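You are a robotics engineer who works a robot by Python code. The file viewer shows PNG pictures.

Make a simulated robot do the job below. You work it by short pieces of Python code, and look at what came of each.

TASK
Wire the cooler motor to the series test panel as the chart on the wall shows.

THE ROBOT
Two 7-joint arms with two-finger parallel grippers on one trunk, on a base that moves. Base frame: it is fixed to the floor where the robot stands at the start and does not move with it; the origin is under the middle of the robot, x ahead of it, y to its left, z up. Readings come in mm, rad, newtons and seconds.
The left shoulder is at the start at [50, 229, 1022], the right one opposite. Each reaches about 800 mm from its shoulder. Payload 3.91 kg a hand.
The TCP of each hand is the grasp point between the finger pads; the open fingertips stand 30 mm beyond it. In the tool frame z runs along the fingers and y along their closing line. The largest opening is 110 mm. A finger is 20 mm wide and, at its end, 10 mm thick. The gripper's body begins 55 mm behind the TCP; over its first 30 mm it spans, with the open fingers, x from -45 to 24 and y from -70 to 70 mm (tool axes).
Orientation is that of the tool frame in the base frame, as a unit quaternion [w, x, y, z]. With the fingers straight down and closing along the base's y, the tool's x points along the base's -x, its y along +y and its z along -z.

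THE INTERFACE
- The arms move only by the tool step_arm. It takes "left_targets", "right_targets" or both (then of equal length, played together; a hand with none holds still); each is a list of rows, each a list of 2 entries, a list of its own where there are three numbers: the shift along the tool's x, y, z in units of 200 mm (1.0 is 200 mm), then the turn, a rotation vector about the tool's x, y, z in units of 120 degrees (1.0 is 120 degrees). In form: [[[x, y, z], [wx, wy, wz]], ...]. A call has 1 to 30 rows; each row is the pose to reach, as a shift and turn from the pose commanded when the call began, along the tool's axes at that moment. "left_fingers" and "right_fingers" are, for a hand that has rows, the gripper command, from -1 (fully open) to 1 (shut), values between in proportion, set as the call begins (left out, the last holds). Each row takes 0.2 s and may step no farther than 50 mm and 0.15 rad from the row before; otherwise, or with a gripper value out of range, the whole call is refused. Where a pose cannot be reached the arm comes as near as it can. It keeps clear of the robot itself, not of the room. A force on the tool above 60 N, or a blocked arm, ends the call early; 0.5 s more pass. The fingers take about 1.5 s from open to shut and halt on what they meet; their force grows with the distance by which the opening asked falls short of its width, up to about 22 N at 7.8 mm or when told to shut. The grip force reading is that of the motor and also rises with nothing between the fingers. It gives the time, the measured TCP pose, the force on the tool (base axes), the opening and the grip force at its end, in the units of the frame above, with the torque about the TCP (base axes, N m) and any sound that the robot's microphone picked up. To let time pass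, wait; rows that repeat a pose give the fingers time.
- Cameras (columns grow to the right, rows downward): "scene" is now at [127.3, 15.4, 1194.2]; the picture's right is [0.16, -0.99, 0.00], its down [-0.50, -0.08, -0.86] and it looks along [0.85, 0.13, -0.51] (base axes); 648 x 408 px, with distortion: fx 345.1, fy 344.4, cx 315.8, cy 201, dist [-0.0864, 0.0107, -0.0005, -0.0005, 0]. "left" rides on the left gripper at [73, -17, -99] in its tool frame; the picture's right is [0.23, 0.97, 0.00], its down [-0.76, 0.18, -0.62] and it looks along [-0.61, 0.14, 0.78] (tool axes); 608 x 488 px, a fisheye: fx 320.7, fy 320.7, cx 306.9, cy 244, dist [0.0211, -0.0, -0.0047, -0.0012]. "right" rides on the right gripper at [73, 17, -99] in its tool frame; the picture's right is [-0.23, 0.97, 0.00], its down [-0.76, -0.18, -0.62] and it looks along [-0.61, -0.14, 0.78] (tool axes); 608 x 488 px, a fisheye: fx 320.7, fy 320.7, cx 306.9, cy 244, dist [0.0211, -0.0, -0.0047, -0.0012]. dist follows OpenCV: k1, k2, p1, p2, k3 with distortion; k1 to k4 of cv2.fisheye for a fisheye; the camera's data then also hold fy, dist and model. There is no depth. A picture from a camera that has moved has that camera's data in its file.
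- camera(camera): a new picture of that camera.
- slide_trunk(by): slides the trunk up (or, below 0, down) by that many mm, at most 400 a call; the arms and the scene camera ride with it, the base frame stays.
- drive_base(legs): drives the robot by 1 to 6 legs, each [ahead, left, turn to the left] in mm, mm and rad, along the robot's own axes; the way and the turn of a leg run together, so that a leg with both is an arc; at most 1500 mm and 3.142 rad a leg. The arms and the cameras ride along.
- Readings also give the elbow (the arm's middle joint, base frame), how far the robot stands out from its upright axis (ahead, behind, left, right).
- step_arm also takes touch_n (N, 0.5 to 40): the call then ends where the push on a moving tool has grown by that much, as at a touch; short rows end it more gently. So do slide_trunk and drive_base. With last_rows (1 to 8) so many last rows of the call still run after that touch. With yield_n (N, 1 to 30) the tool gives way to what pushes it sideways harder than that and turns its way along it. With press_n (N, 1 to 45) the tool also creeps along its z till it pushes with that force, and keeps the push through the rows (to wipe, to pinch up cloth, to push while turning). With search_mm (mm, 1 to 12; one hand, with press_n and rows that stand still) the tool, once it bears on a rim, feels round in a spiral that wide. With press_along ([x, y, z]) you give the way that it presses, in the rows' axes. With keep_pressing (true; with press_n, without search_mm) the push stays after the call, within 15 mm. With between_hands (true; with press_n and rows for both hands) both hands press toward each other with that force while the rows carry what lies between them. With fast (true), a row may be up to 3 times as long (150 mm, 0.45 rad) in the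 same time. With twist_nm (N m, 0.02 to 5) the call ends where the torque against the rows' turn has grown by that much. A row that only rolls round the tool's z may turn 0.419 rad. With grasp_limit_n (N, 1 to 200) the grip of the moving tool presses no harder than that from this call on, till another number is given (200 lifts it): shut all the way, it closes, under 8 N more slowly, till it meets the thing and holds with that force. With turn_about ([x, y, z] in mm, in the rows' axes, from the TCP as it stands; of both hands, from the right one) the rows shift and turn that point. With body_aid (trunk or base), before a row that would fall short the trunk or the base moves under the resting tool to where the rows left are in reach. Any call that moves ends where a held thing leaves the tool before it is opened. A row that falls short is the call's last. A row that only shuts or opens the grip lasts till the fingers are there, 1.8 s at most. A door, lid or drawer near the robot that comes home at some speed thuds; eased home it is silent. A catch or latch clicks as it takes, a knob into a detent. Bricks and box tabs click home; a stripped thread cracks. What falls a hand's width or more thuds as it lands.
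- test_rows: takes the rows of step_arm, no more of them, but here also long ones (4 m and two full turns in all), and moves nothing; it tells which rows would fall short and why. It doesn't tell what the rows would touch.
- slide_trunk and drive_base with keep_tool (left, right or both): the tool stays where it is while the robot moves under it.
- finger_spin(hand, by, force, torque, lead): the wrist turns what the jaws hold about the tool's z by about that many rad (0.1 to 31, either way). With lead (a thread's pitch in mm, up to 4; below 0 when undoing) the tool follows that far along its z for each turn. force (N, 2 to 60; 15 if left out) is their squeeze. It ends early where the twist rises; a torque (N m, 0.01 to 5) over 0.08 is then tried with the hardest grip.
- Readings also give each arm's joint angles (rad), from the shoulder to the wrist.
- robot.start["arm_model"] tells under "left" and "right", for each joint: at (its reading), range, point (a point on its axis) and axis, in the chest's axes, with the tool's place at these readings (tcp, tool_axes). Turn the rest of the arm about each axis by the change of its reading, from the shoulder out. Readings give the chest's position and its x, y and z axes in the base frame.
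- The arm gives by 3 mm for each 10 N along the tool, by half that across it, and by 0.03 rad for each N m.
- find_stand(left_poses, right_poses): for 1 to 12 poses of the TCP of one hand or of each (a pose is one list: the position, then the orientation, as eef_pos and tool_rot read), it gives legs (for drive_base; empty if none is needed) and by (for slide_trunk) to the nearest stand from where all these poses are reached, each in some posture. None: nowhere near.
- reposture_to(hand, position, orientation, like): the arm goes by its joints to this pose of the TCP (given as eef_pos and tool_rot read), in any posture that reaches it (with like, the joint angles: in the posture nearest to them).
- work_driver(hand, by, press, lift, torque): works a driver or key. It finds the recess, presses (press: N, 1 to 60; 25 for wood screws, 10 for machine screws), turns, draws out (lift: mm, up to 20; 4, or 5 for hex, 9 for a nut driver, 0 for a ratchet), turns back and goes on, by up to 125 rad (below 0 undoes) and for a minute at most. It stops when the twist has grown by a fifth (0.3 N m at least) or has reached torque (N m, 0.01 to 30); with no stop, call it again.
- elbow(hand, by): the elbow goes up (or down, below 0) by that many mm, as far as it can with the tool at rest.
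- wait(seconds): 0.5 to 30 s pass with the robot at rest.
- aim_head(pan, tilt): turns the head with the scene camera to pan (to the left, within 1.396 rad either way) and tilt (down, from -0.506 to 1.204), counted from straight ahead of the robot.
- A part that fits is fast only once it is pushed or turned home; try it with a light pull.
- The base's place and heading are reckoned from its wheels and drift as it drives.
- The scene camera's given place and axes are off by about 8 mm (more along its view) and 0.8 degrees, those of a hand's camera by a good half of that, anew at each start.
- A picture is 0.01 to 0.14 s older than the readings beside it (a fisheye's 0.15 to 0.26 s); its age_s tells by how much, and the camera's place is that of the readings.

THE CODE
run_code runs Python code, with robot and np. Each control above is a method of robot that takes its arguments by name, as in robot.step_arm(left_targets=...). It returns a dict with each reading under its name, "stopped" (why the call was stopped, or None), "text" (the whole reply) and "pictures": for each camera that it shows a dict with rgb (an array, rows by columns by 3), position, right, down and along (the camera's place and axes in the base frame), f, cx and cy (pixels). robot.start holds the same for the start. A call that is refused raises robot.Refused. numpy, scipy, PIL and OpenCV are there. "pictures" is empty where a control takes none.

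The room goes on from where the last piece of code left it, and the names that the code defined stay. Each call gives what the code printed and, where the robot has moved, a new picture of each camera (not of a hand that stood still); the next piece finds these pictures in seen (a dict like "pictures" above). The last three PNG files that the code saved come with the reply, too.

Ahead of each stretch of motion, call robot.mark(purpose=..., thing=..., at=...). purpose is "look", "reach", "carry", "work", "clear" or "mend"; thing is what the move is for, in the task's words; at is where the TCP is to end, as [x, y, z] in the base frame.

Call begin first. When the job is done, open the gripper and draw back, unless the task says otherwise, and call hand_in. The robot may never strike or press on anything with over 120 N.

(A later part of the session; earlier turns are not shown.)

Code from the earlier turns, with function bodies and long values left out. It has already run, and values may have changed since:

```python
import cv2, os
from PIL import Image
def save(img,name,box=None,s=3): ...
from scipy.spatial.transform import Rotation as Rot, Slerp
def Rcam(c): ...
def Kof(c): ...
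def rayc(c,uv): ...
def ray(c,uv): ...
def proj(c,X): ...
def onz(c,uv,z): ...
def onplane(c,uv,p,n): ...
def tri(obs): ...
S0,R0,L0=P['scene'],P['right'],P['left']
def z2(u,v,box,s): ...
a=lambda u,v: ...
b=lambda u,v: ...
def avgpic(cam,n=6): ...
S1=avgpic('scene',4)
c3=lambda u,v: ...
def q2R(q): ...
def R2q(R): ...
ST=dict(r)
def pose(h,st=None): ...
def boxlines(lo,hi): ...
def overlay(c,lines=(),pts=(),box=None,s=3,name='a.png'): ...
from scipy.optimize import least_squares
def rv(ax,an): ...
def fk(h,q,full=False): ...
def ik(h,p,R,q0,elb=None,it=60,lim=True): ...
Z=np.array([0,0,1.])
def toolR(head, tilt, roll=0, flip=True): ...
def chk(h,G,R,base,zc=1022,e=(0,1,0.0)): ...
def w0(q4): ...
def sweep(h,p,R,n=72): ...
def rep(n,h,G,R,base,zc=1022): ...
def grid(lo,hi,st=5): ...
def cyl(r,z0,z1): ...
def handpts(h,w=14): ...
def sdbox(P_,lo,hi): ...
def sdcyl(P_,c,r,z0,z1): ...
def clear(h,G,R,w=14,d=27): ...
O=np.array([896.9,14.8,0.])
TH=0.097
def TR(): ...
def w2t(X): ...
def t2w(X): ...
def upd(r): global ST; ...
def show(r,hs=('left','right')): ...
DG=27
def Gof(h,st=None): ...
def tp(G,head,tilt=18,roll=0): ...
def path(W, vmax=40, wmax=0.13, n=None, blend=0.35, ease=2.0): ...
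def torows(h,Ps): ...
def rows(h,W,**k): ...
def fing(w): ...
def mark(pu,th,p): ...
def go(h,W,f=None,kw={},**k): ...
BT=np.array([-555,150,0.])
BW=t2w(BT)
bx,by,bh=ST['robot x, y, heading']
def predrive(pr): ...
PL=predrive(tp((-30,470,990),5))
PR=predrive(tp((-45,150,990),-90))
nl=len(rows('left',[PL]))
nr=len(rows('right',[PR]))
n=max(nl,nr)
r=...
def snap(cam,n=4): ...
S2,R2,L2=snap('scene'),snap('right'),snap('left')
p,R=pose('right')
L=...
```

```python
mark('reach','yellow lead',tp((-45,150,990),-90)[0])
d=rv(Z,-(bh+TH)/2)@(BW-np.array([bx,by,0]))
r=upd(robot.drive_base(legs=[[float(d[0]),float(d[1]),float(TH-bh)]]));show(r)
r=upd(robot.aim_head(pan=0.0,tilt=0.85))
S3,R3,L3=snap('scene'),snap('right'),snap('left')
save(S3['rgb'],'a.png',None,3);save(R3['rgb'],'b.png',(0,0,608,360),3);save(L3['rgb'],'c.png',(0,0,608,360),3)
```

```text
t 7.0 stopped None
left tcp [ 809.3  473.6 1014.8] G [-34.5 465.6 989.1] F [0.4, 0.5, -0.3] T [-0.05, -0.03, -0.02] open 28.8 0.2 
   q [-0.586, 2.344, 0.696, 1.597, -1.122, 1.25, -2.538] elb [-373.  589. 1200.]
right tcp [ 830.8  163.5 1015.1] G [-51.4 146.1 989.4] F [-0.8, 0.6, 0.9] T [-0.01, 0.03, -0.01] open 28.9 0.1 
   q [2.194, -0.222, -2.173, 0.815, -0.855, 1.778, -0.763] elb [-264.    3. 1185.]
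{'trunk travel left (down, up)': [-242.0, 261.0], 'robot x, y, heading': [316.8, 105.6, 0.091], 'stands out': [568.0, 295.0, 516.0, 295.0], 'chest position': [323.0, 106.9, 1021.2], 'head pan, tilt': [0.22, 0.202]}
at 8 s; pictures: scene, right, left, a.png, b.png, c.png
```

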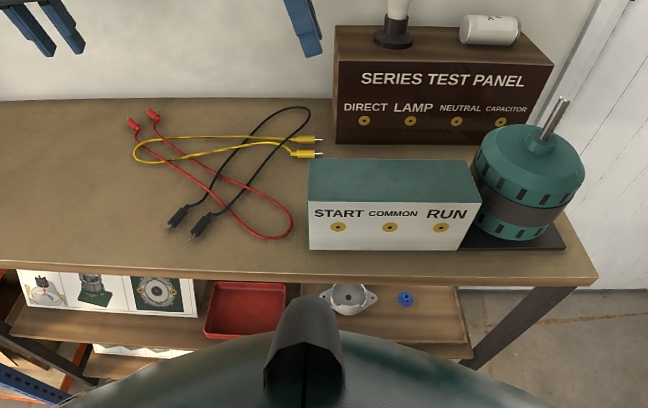

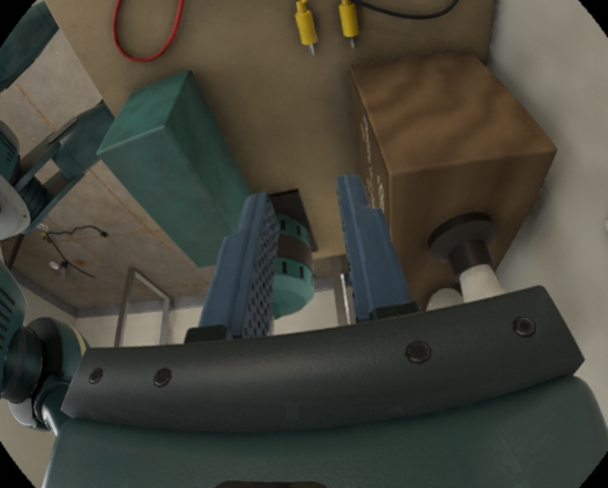

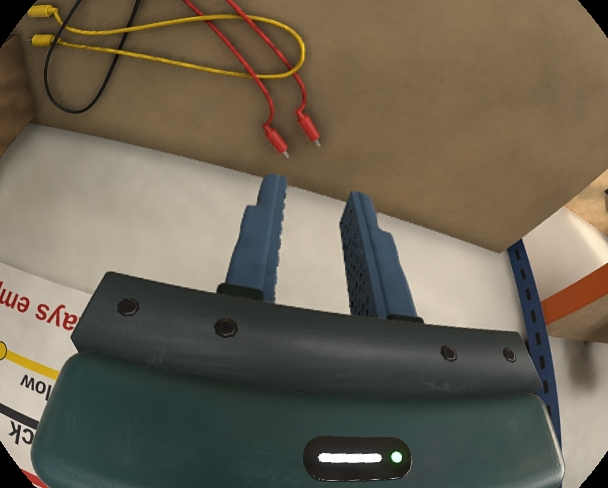

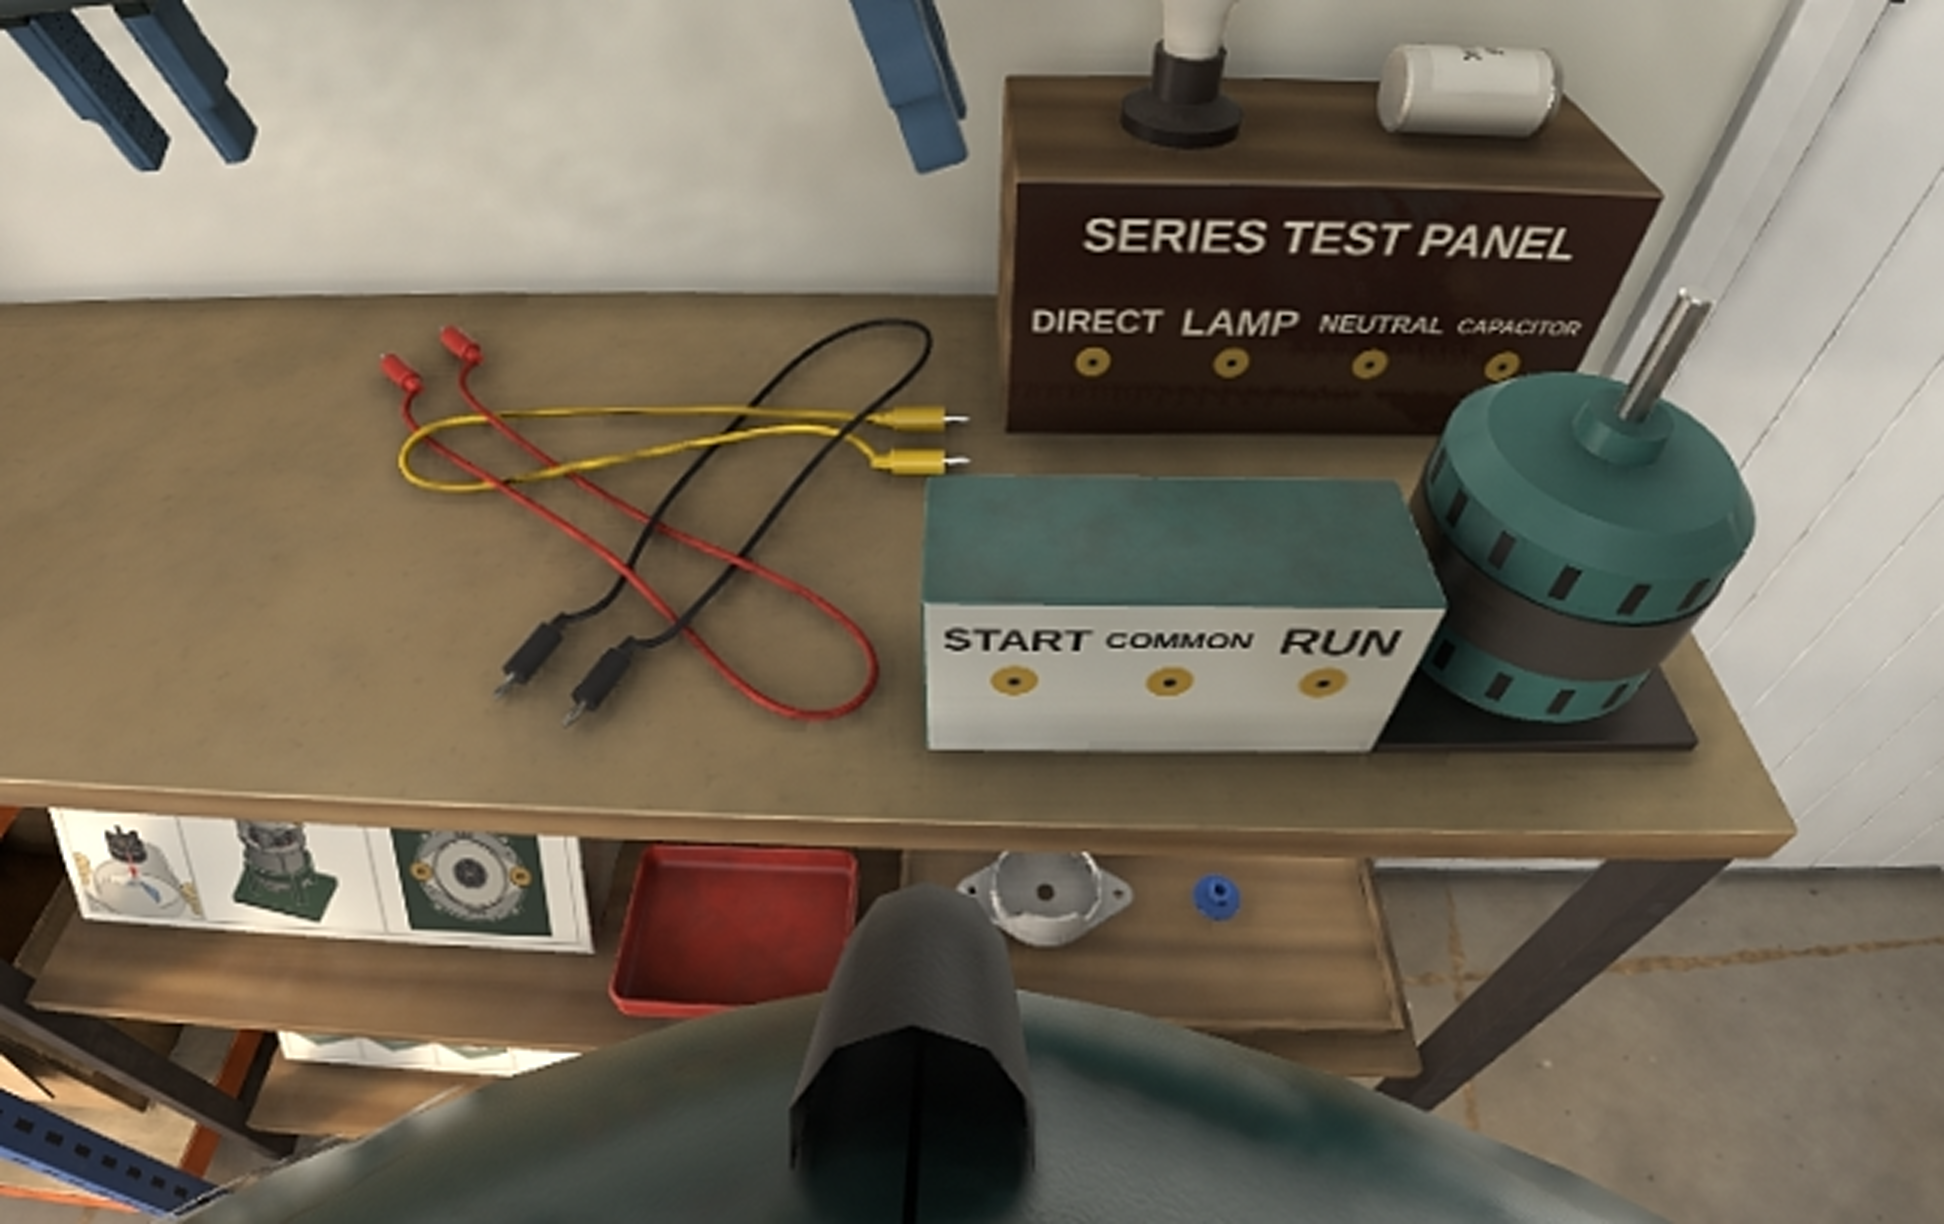

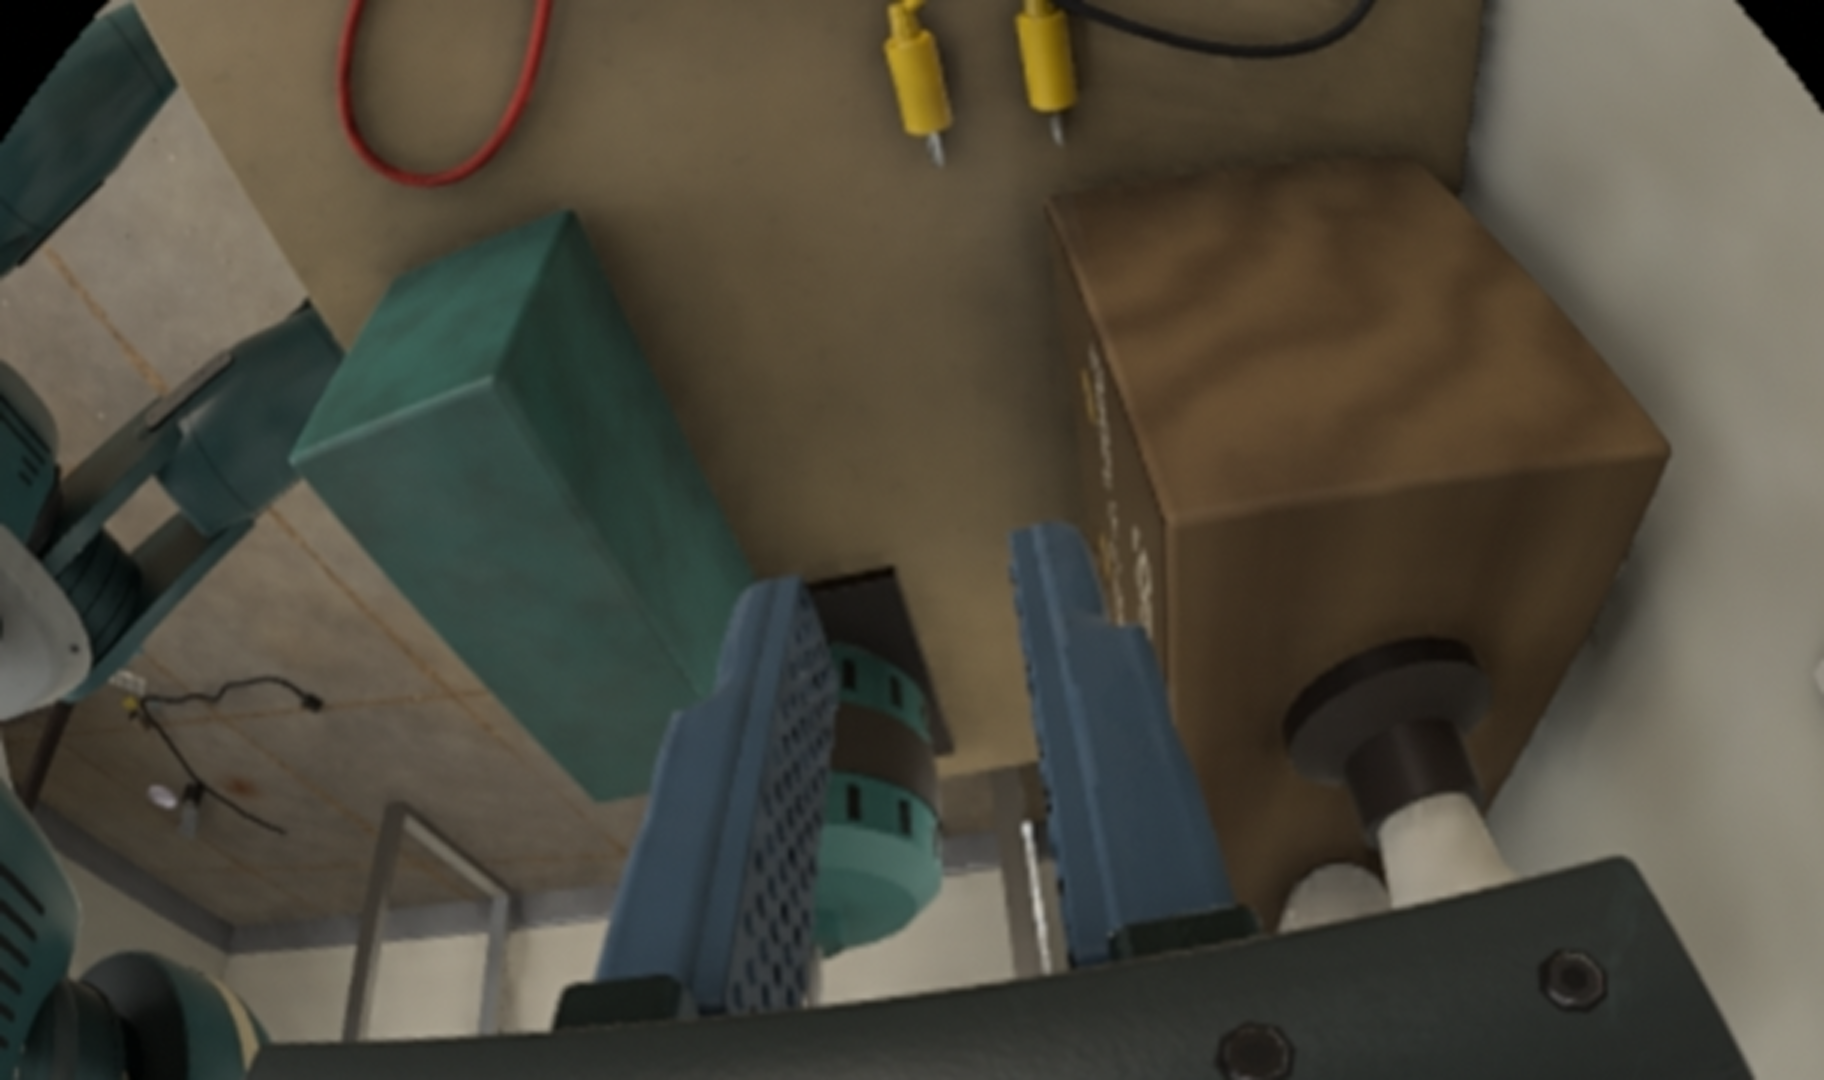

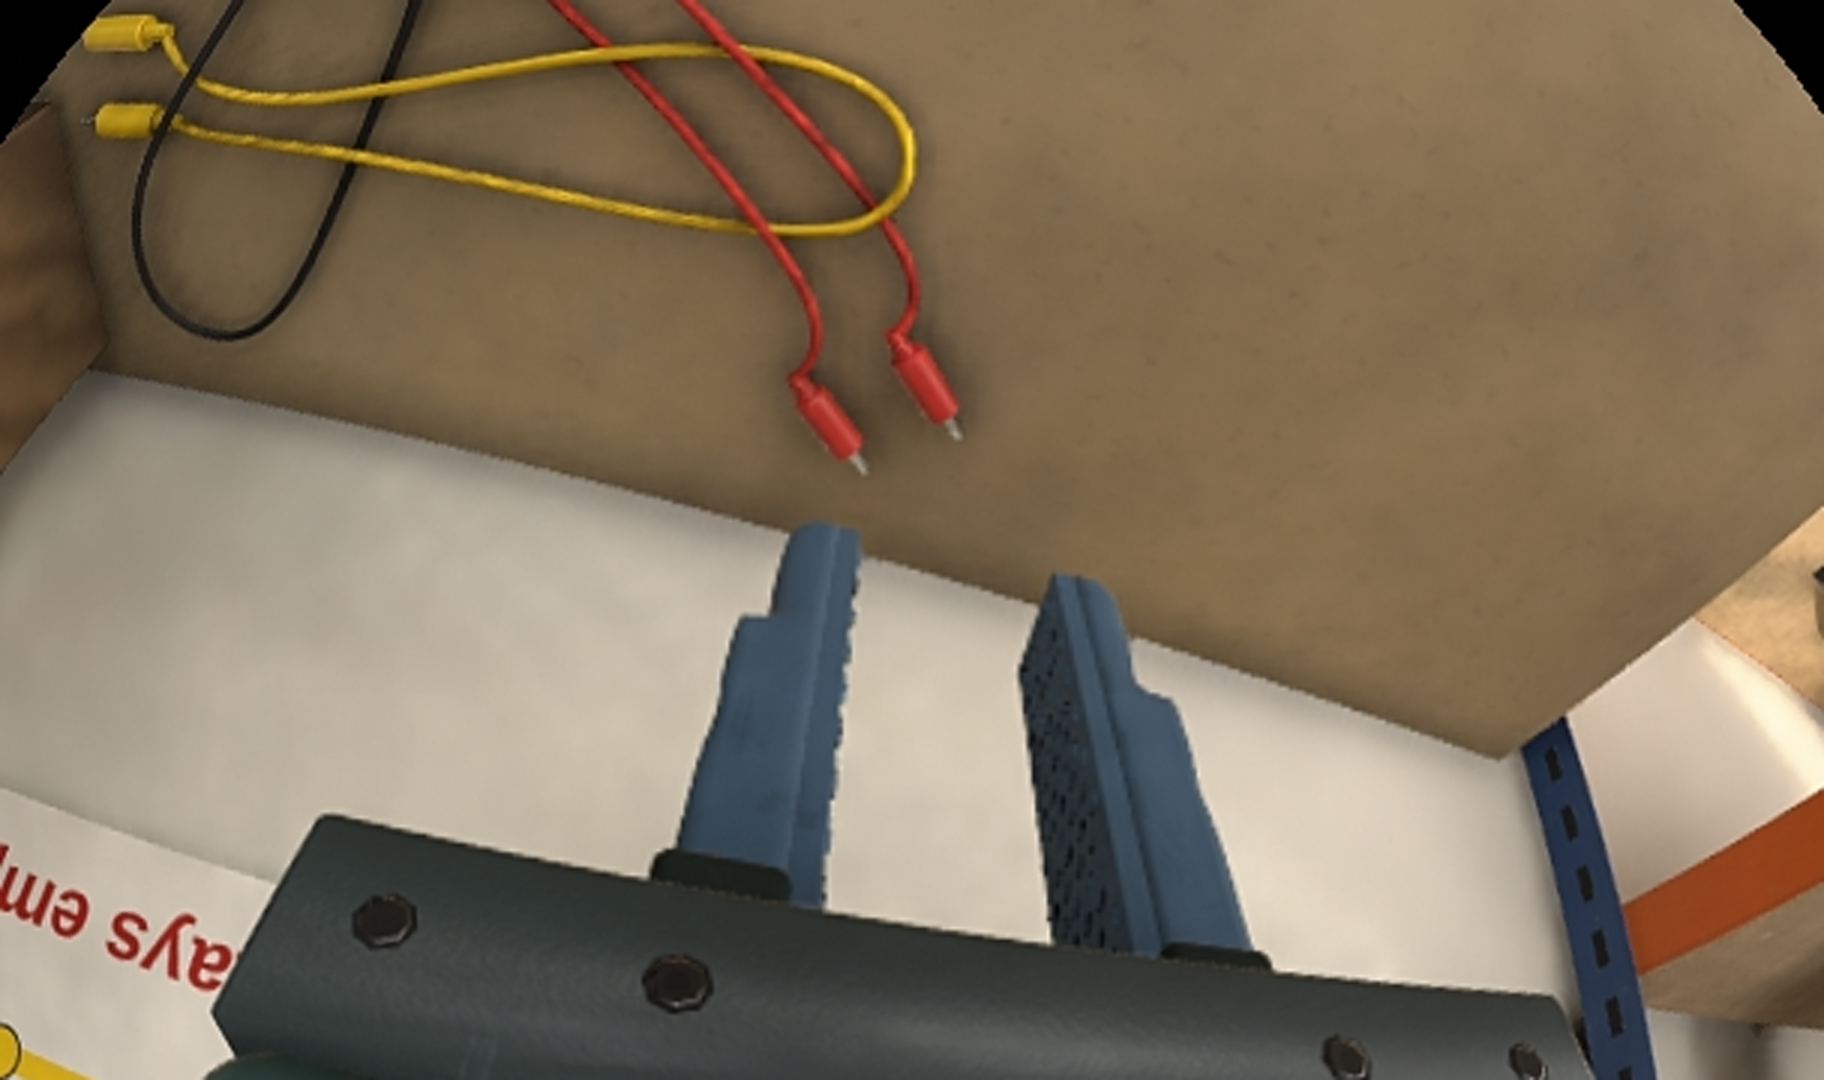

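```python
def tiles(items,name,half=12,s=12,cols=6):
    T=[]
    for lab,c,uv in items:
        M=np.array([[s,0,half*s-uv[0]*s],[0,s,half*s-uv[1]*s]],float)
        im=cv2.warpAffine(c['rgb'],M,(2*half*s,2*half*s),flags=cv2.INTER_CUBIC).astype(float)
        lo,hi=np.percentile(im,.5),np.percentile(im,99.5);im=(np.clip((im-lo)/(hi-lo+1),0,1)**.8*255).astype(np.uint8).copy()
        k=half*s
        for d in (-10,-5,5,10):
            cv2.circle(im,(k+d*s,k),1,(0,255,0),-1);cv2.circle(im,(k,k+d*s),1,(0,255,0),-1)
        cv2.drawMarker(im,(k,k),(255,0,255),cv2.MARKER_CROSS,14,1)
        cv2.putText(im,lab,(3,14),0,.5,(0,255,255),1);im[-1]=255;im[:,-1]=255;T.append(im)
    while len(T)%cols:T.append(T[0]*0)
    Image.fromarray(np.vstack([np.hstack(T[i:i+cols]) for i in range(0,len(T),cols)])).save(name)
st0={k:v for k,v in robot.start.items() if k not in('pictures','text','arm_model')}
for c,nm in ((S0,'scene'),(S1,'scene'),(R0,'right'),(L0,'left')): c['cam']=nm;c['st']=st0
IM=dict(S0=S0,S1=S1,S2=S2,S3=S3,R0=R0,R2=R2,R3=R3,L0=L0,L2=L2,L3=L3)
def sock(c,uv,rad=8):
    # centre of the brass ring by colour, then of the dark hole
    x,y=int(round(uv[0])),int(round(uv[1]));s=8
    M=np.array([[s,0,(rad-x)*s],[0,s,(rad-y)*s]],float)
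    im=cv2.warpAffine(c['rgb'],M,(2*rad*s+1,2*rad*s+1),flags=cv2.INTER_CUBIC).astype(float)
    g=im[...,0]+im[...,1];yy,xx=np.mgrid[:g.shape[0],:g.shape[1]];cx,cy=(uv[0]-x+rad)*s,(uv[1]-y+rad)*s
    for i in range(4):
        m=np.hypot(xx-cx,yy-cy)<rad*.3*s;t=(g[m].min()+np.percentile(g[m],85))/2;w=np.clip(t-g,0,None)*m
        cx,cy=(w*xx).sum()/w.sum(),(w*yy).sum()/w.sum()
    return (cx/s+x-rad,cy/s+y-rad)
t3=lambda u,v:z2(u,v,(0,0),3);l2=lambda u,v:z2(u,v,(0,100),5)
OBS=[]
def ob(im,n,uv,sig=.6): OBS.append((im,n,np.array(uv,float),sig))
for im,d in {'S0':dict(START=a(740,797),COMMON=a(897,803),RUN=a(1056,808),DIRECT=a(877,575),LAMP=a(1028,579)),
 'S1':dict(START=c3(541,1032),COMMON=c3(640,1039),RUN=c3(742,1046),DIRECT=c3(626,882),LAMP=c3(719,886),NEUTRAL=c3(814,890)),
 'S3':dict(START=t3(1014,682),COMMON=t3(1169,683),RUN=t3(1322,684),DIRECT=t3(1093,362),LAMP=t3(1231,363),NEUTRAL=t3(1369,365),CAP=t3(1502,367)),
 'R0':dict(RUN=b(471,332),COMMON=b(605,298),DIRECT=b(663,599),LAMP=b(533,632),NEUTRAL=b(399,663)),
 'R2':dict(RUN=(498,46)),'L0':dict(START=z2(276,268,(150,230),8)),
 'L2':dict(START=l2(529,251),COMMON=l2(327,228),RUN=l2(154,211),DIRECT=l2(576,720),LAMP=l2(400,683),NEUTRAL=l2(242,649),CAP=l2(107,619))}.items():
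    for n,uv in d.items(): ob(im,n,sock(IM[im],uv,6),.25)
tiles([(i+n,IM[i],uv) for i,n,uv,s in OBS],'a.png',8,12,9)
save(L3['rgb'],'b.png',(20,0,320,100),6)
it=[('R0',(185,212)),('R0',(201,241)),('R0',(428,160)),('R0',(429,197)),('R3',(266,193)),('R3',(278,224)),('R3',(337,178)),
('L0',(199,161)),('L0',(198,196)),('L0',(427,209)),('L0',(412,238)),('L3',(286,177)),('L3',(351,191)),('L3',(340,222))]
tiles([(i+str(uv),IM[i],uv) for i,uv in it],'c.png',14,10,7)
```

```text
at 8 s; pictures: a.png, b.png, c.png
```

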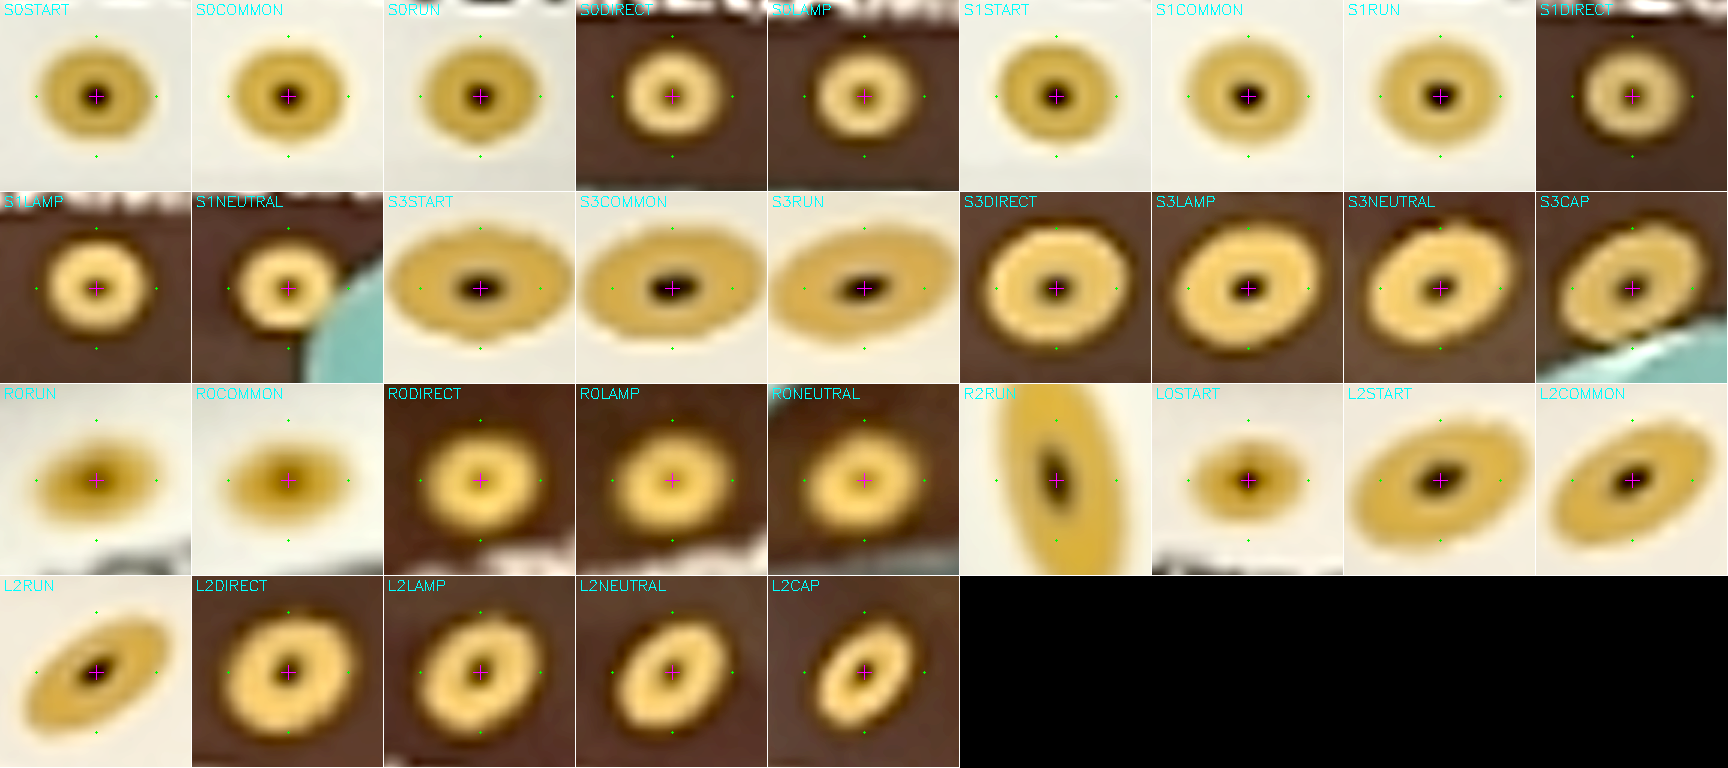

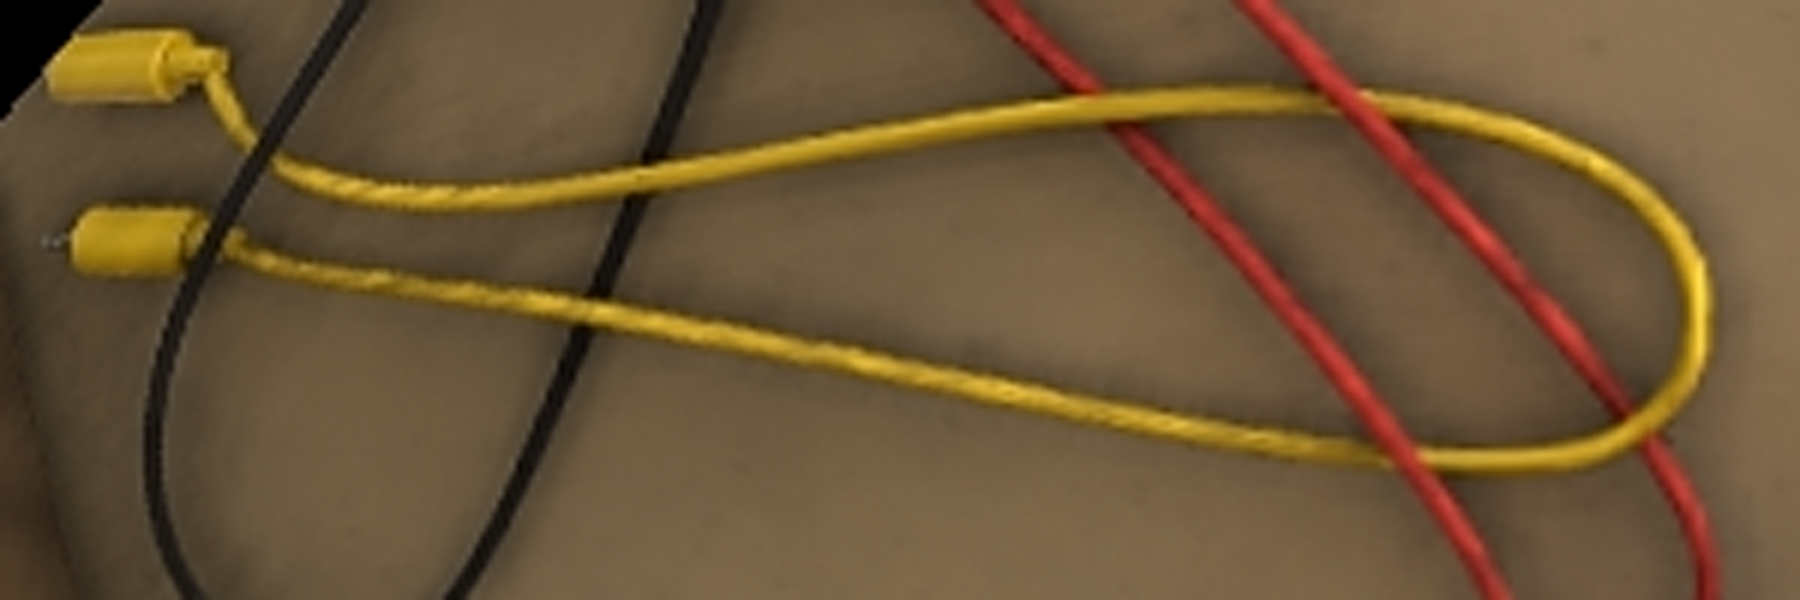

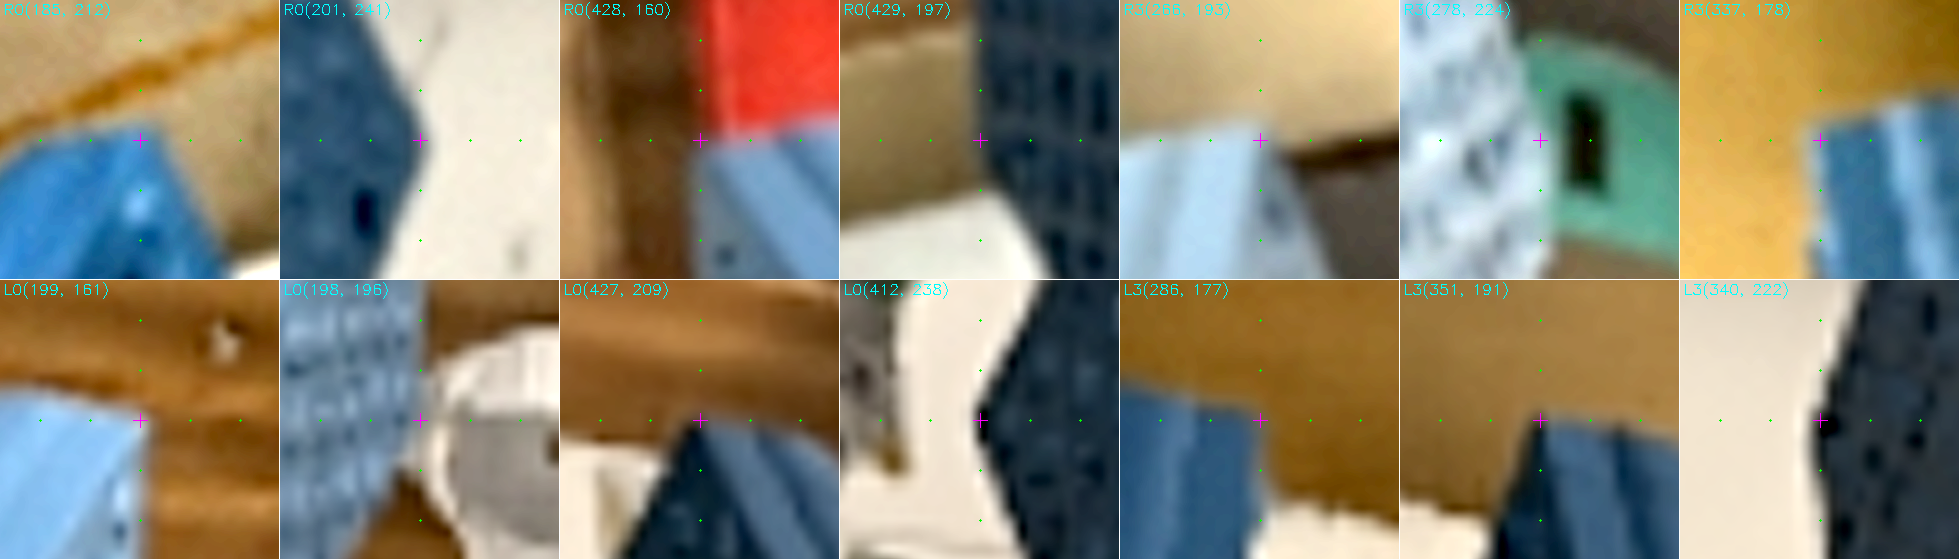

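```python
def blob(c,uv,rad):
    x,y=int(round(uv[0])),int(round(uv[1]));g=c['rgb'][y-rad-4:y+rad+5,x-rad-4:x+rad+5].astype(float).sum(2)
    yy,xx=np.mgrid[-rad-4:rad+5,-rad-4:rad+5];ring=np.hypot(xx,yy)>rad+1
    A=np.stack([xx*0+1,xx,yy],-1);co=np.linalg.lstsq(A[ring],g[ring],rcond=None)[0];g=g/(A@co)
    m=((g<(1+np.percentile(g,3))/2)&~ring).astype(np.uint8);hull=cv2.convexHull(np.argwhere(m)[:,::-1].astype(np.int32));M=cv2.moments(hull)
    return (x-rad-4+M['m10']/M['m00'],y-rad-4+M['m01']/M['m00'])
TOBS=[] # (image, hand, kind, sx, sy, uv, sigma)
for im,h,l in [('R0','right',[(1,-1,(186.5,210.3)),(-1,-1,(202,241.5)),(1,1,(427,160.5)),(-1,1,(428.5,199))]),('R3','right',[(1,-1,(266.3,191)),(-1,-1,(279.5,225)),(1,1,(335.5,176.5))]),
 ('L0','left',[(1,-1,(200.3,160.7)),(-1,-1,(198.3,197)),(1,1,(426.3,208.5)),(-1,1,(411.3,238.3))]),('L3','left',[(1,-1,(286.7,176.3)),(1,1,(350.7,190.5)),(-1,1,(339,223))]),
 ('S1','right',[(1,1,z2(184,1105,(390,0),5)),(-1,-1,z2(868,1108,(390,0),5)),(1,-1,z2(920,1139,(390,0),5))]),
 ('S2','left',[(1,1,z2(526,932,(90,170),7)),(-1,1,z2(575,866,(90,170),7)),(1,-1,z2(655,943,(90,170),7))])]:
    for sx,sy,uv in l:TOBS.append((im,h,'tip',sx,sy,np.array(uv),.8))
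for im,h,l in [('R3','right',[(96,376,8),(163,377,10),(418,352,13),(524,326,12)]),('L3','left',[(128,307,11),(226,327,12),(449,353,9),(509,355,7)])]:
    for (u,v,rad),(k,sy) in zip(l,[(0,-1),(1,-1),(1,1),(0,1)]):TOBS.append((im,h,'screw',k,sy,np.array(blob(IM[im],(u,v),rad)),1.0))
for (u,v),(k,sy) in zip([(297,492),(449,493),(824,494),(984,496)],[(0,1),(1,1),(1,-1),(0,-1)]):TOBS.append(('S1','right','screw',k,sy,np.array(z2(u,v,(390,0),5)),.6))
l3=lambda u,v:z2(u,v,(20,0),6)
for n,d in {'bTFL':dict(S0=a(648,692),S1=c3(487,963),S3=t3(922,603),L2=l2(576,414),R3=t3(291,462),L0=z2(367,420,(150,230),8)),
 'bTBL':dict(S0=a(670,614),S3=t3(927,476),L2=l2(643,615),R3=t3(492,380)),
 'bTFR':dict(S0=a(1158,708),S3=t3(1447,607),R0=b(412,420),R2=(524,107)),
 'bTBR':dict(S0=a(1139,626),S3=t3(1398,481),R0=b(440,530),R3=t3(596,802),L2=l2(80,507)),
 'bBBL':dict(L2=l2(779,340),R3=t3(571,210)),'bBFL':dict(S0=a(657,897),S3=t3(927,749),L2=l2(742,137),L0=z2(461,154,(150,230),8)),
 'pTFL':dict(S0=a(788,376),S3=t3(1016,181),R3=t3(1171,522)),'pTBL':dict(S0=a(802,302),S3=t3(1005,75),R3=t3(1673,451)),
 'pBFL':dict(S3=t3(1006,432),R3=t3(1048,202),L2=l2(738,625)),'pTFR':dict(S0=a(1460,393),S3=t3(1664,195),S1=c3(978,774)),
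 'tFR':dict(S0=a(1615,998),S3=t3(1796,831),R2=(438,179),R0=b(-3,312)),
 'Y1t':dict(S3=t3(971,461),R3=t3(940,167),L2=l2(785,597)),'Y2t':dict(S3=t3(970,418),R3=t3(1060,146),L3=l3(40,241),L2=l2(800,662)),
 'R1t':dict(S3=t3(379,353),L3=t3(960,440)),'R2t':dict(S3=t3(442,326),L3=t3(866,475),L2=l2(1680,945))}.items():
    for im,uv in d.items(): ob(im,n,uv,.8)
OLD={'S0','S1','S2','R0','R2','L0','L2'}
CAL={k:np.zeros(6) for k in('scene','left','right')}
def corr(c,cal=None,extra=None,drift=None):
    x=(cal or CAL)[c['cam']]+(0 if extra is None else extra);R=Rcam(c);p=c['position']+R@x[:3];R=R@Rot.from_rotvec(x[3:]).as_matrix()
    if drift is not None:
        M=rv(Z,drift[2]);p=O+M@(p-O)+np.array([drift[0],drift[1],0]);R=M@R
    d=dict(c);d.update(position=p,right=R[:,0],down=R[:,1],along=R[:,2]);return d
PT={}
def BA(verbose=True):
    global CAL,PT,CC,NU
    names=sorted({o[1] for o in OBS});ims=sorted({o[0] for o in OBS}|{o[0] for o in TOBS})
    X0=np.array([PT[n] if n in PT else tri([(IM[i],uv) for i,m,uv,s in OBS if m==n])[0] for n in names])
    nu0=np.array([10,0,30,22,48,26,-65.]);nus=np.array([.5,.4,.5,2,4,4,4])
    cs=np.r_[[6,6,9],[.012]*3,[4]*3,[.007]*3,[4]*3,[.007]*3];es=np.r_[[.4]*3,[.0015]*3]
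    def un(x):
        cal=dict(scene=x[:6],left=x[6:12],right=x[12:18]);dr=x[18:21];nu=x[21:28];E=x[28:28+6*len(ims)].reshape(-1,6);X=x[28+6*len(ims):].reshape(-1,3)
        C={i:corr(IM[i],cal,E[k],dr if i in OLD else None) for k,i in enumerate(ims)};return cal,dr,nu,E,dict(zip(names,X)),C
    def f(x,lab=False):
        cal,dr,nu,E,X,C=un(x);res=[];labs=[]
        for i in ims:
            oo=[o for o in OBS if o[0]==i];tt=[o for o in TOBS if o[0]==i];Xs=[X[o[1]] for o in oo]
            for _,h,kind,sx,sy,uv,s in tt:
                p,R=pose(h,IM[i]['st']);w=IM[i]['st'][h+'_opening']
                Xs.append(p+R@(np.array([sx*nu[0],sy*(w/2+nu[1]),nu[2]]) if kind=='tip' else np.array([nu[3],sy*nu[4+sx],nu[6]])))
            uv=np.array([o[-2] for o in oo+tt]);sg=np.array([o[-1] for o in oo+tt])
            res.append(((np.atleast_2d(proj(C[i],Xs))-uv)/sg[:,None]).ravel());labs+=[o[:-2] for o in oo+tt]
        if lab:return np.concatenate(res).reshape(-1,2),labs
        g=[]
        for row in (['DIRECT','LAMP','NEUTRAL','CAP'],['START','COMMON','RUN']):
            A=np.array([X[n] for n in row]);g+=list(np.diff(A[:,2])/.1)+list(np.diff(A,2,axis=0).ravel()/.15)
        for row in (['bTFL','bTBL','bTFR','bTBR'],['pTFL','pTBL','pTFR'],['bBBL','bBFL','pBFL','tFR'],['Y1t','Y2t','R1t','R2t']):
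            g+=list(np.diff([X[n][2] for n in row])/.7)
        return np.concatenate(res+[x[:18]/cs,dr/np.array([10,10,.02]),(nu-nu0)/nus,(E/es).ravel(),g])
    x0=np.r_[CAL['scene'],CAL['left'],CAL['right'],0,0,0,nu0,np.zeros(6*len(ims)),X0.ravel()]
    s=least_squares(f,x0,loss='soft_l1',f_scale=2,x_scale='jac',max_nfev=15)
    CAL,dr,NU,E,PT,CC=un(s.x);sd=np.sqrt(np.diag(np.linalg.inv(s.jac.T@s.jac)))
    if verbose:
        print(CAL,'\nsd',sd[:18],'\ndrift',dr,'nu',NU)
        for k,n in enumerate(names):print(n,PT[n].round(1),w2t(PT[n]).round(1),sd[28+6*len(ims)+3*k:][:3].round(1))
    e,labs=f(s.x,True);print('rms',np.sqrt((e**2).mean()),[(l,x.round(1)) for l,x in zip(labs,e) if np.linalg.norm(x)>2.5])
import time;t=time.time();BA();print(time.time()-t)
```

```text
{'scene': array([-0.103,  0.151, -2.874,  0.001, -0.   ,  0.002]), 'left': array([-0.903, -0.332, -1.773, -0.001,  0.   ,  0.003]), 'right': array([ 0.459, -1.717,  2.665, -0.002,  0.001,  0.002])} 
sd [0.996 1.213 1.199 0.002 0.002 0.002 0.642 0.867 1.337 0.003 0.002 0.002 0.452 1.002 1.213 0.002 0.002 0.002] 
drift [-0.189 -0.284  0.003] nu [  9.622   0.375  27.336  21.178  46.23   25.424 -65.344]
CAP [ 907.6 -132.1  848.4] [  -3.6 -147.2  848.4] [1.9 1.3 1.9]
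COMMON [679.6  57.  848.5] [-212.2   63.1  848.5] [0.8 0.6 1.5]
DIRECT [886.1  87.  848.4] [ -3.8  72.9 848.4] [1.7 0.9 1.9]
LAMP [893.2  14.  848.4] [ -3.7  -0.4 848.4] [1.7 0.9 1.9]
NEUTRAL [900.4 -59.1 848.4] [ -3.7 -73.9 848.4] [1.8 1.1 1.9]
R1t [930.8 520.4 798.4] [ 82.7 499.9 798.4] [2.9 1.6 3.3]
R2t [963.6 494.8 797.8] [112.8 471.2 797.8] [3.2 1.6 3.3]
RUN [684.3  -2.7 848.3] [-213.3    3.2  848.3] [0.9 0.7 1.5]
START [674.7 116.7 848.2] [-211.2  122.9  848.2] [0.9 0.6 1.5]
Y1t [850.4 146.7 806.4] [-33.5 135.8 806.4] [0.8 1.1 1.9]
Y2t [886.4 149.2 805.8] [  2.6 134.7 805.8] [0.8 1.1 1.9]
bBBL [737.9 155.3 801.1] [-144.7  155.2  801.1] [0.9 1.1 1.8]
bBFL [671.8 150.3 800.7] [-210.9  156.7  800.7] [1.2 0.9 1.8]
bTBL [737.5 155.3 894.8] [-145.1  155.3  894.8] [0.7 0.8 1.4]
bTBR [730.4 -20.3 908.7] [-169.1  -18.8  908.7] [3.1 2.  2.1]
bTFL [670.9 149.9 894.4] [-211.8  156.3  894.4] [0.9 0.8 1.4]
bTFR [687.6 -35.7 895.1] [-213.3  -30.   895.1] [1.2 0.9 1.5]
pBFL [882.4 128.2 800.8] [ -3.4 114.3 800.8] [0.9 1.1 1.8]
pTBL [1004.4  138.6  948.7] [119.  112.8 948.7] [1.8 1.6 1.8]
pTFL [881.8 128.  948.8] [ -4.  114.1 948.8] [0.7 1.4 1.8]
pTFR [ 908.1 -172.9  948.7] [  -7.  -187.9  948.7] [3.3 2.  1.9]
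tFR [ 660.2 -213.7  800.6] [-257.7 -204.5  800.6] [1.3 1.4 1.8]
rms 2.9159465083313836 [(('L2', 'START'), array([1.8, 2.8])), (('L2', 'COMMON'), array([1.1, 3. ])), (('L2', 'bTFL'), array([-2.2,  1.4])), (('L2', 'bTBR'), array([-8.7, -1.7])), (('L2', 'Y1t'), array([-3.7, -1.2])), (('L2', 'Y2t'), array([-3.2, -1.8])), (('L2', 'R2t'), array([-2.1, -1.5])), (('R0', 'RUN'), array([0.9, 3.5])), (('R0', 'COMMON'), array([-0.8,  3.9])), (('R0', 'bTBR'), array([ 7.4, -4.4])), (('R0', 'right', 'tip', -1, -1), array([ 1.8, -2. ])), (('R0', 'right', 'tip', -1, 1), array([-0.7, -3.4])), (('R3', 'bTFL'), array([-1.8, -2.1])), (('R3', 'bTBR'), array([37.3,  0.4])), (('R3', 'right', 'tip', 1, -1), array([1.8, 1.9])), (('R3', 'right', 'tip', -1, -1), array([0.3, 3. ])), (('R3', 'right', 'tip', 1, 1), array([-0.9,  2.7])), (('R3', 'right', 'screw', 0, -1), array([3.9, 0.3])), (('R3', 'right', 'screw', 1, -1), array([3.3, 0.3])), (('R3', 'right', 'screw', 0, 1), array([-3.2,  0.5])), (('S0', 'bTBR'), array([-5.7, -2.4])), (('S1', 'right', 'tip', 1, -1), array([ 3.1, -0.1])), (('S1', 'right', 'screw', 1, -1), array([2.6, 0.7])), (('S3', 'bTBR'), array([-1.5,  4.4])), (('S3', 'pTFL'), array([ 2.1, -1.5])), (('S3', 'pTBL'), array([ 2.5, -1.5]))]
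2.0577447414398193
at 8 s; pictures: none, as the robot has not moved
```

```python
OBS=[(o[0],'bTFR',o[2],o[3]) if o[:2]==('R3','bTBR') else o for o in OBS]
import inspect
_ls=least_squares
def least_squares2(f,x0,**k): return _ls(f,x0,method='lm',x_scale='jac')
least_squares=least_squares2
PT={};BA()
tiles([(i+n,IM[i],uv) for i,n,uv,s in OBS if s>.5],'a.png',8,11,10)
tiles([(o[0]+str(o[3:5]),IM[o[0]],o[5]) for o in TOBS],'b.png',15,6,10)
```

```text
{'scene': array([ 0.547,  5.755, -7.694,  0.009, -0.001,  0.001]), 'left': array([-1.707, -3.118, -5.007, -0.005, -0.   , -0.001]), 'right': array([ 0.958, -5.019,  5.798, -0.01 ,  0.002,  0.001])} 
sd [0.697 0.677 0.731 0.002 0.002 0.002 0.401 0.499 0.643 0.002 0.002 0.002 0.365 0.485 0.618 0.002 0.002 0.002] 
drift [-0.332 -3.963 -0.006] nu [  9.726   0.706  30.009  22.526  46.537  25.54  -64.105]
CAP [ 902.1 -135.1  851.8] [  -9.3 -149.7  851.8] [1.4 1.  1.2]
COMMON [675.2  54.3 850.6] [-216.8   60.8  850.6] [0.6 0.4 0.8]
DIRECT [881.8  83.5 851.8] [ -8.4  69.8 851.8] [1.3 0.6 1.2]
LAMP [888.6  10.7 851.8] [ -8.7  -3.3 851.8] [1.3 0.6 1.2]
NEUTRAL [895.4 -62.2 851.8] [ -9.  -76.5 851.8] [1.3 0.8 1.2]
R1t [922.  515.2 807.4] [ 73.4 495.6 807.4] [1.5 1.1 1.4]
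R2t [953.9 489.4 807.2] [102.7 466.8 807.2] [1.7 1.  1.5]
RUN [680.   -5.3 850.6] [-217.8    1.   850.6] [0.6 0.5 0.8]
START [670.4 113.9 850.6] [-215.9  120.6  850.6] [0.6 0.4 0.8]
Y1t [849.8 144.6 807.5] [-34.3 133.7 807.5] [0.8 0.8 1.3]
Y2t [885.5 147.3 807.5] [  1.5 133.  807.5] [0.8 0.8 1.3]
bBBL [737.8 152.4 802. ] [-145.   152.3  802. ] [0.8 0.8 1.2]
bBFL [668.5 147.6 802.2] [-214.5  154.3  802.2] [1.1 0.7 1.2]
bTBL [737.2 152.8 893.8] [-145.5  152.9  893.8] [0.6 0.6 0.8]
bTBR [751.2 -34.1 894.6] [-149.8  -34.5  894.6] [1.3 0.9 1. ]
bTFL [670.2 147.3 893.3] [-212.8  153.9  893.3] [0.7 0.5 0.7]
bTFR [684.9 -38.8 894.2] [-216.2  -32.8  894.2] [0.7 0.7 0.8]
pBFL [881.5 125.6 802.3] [ -4.6 111.7 802.3] [0.8 0.8 1.2]
pTBL [1002.   138.2  949.8] [116.6 112.6 949.8] [1.4 1.  1.1]
pTFL [881.3 127.3 949.5] [ -4.6 113.5 949.5] [0.6 0.9 1. ]
pTFR [ 909.2 -179.1  949.9] [  -6.5 -194.2  949.9] [3.1 1.7 1.2]
tFR [ 656.  -215.8  802.3] [-262.1 -206.2  802.3] [1.1 1.2 1.3]
rms 0.5073821194158127 []
at 8 s; pictures: a.png, b.png
```

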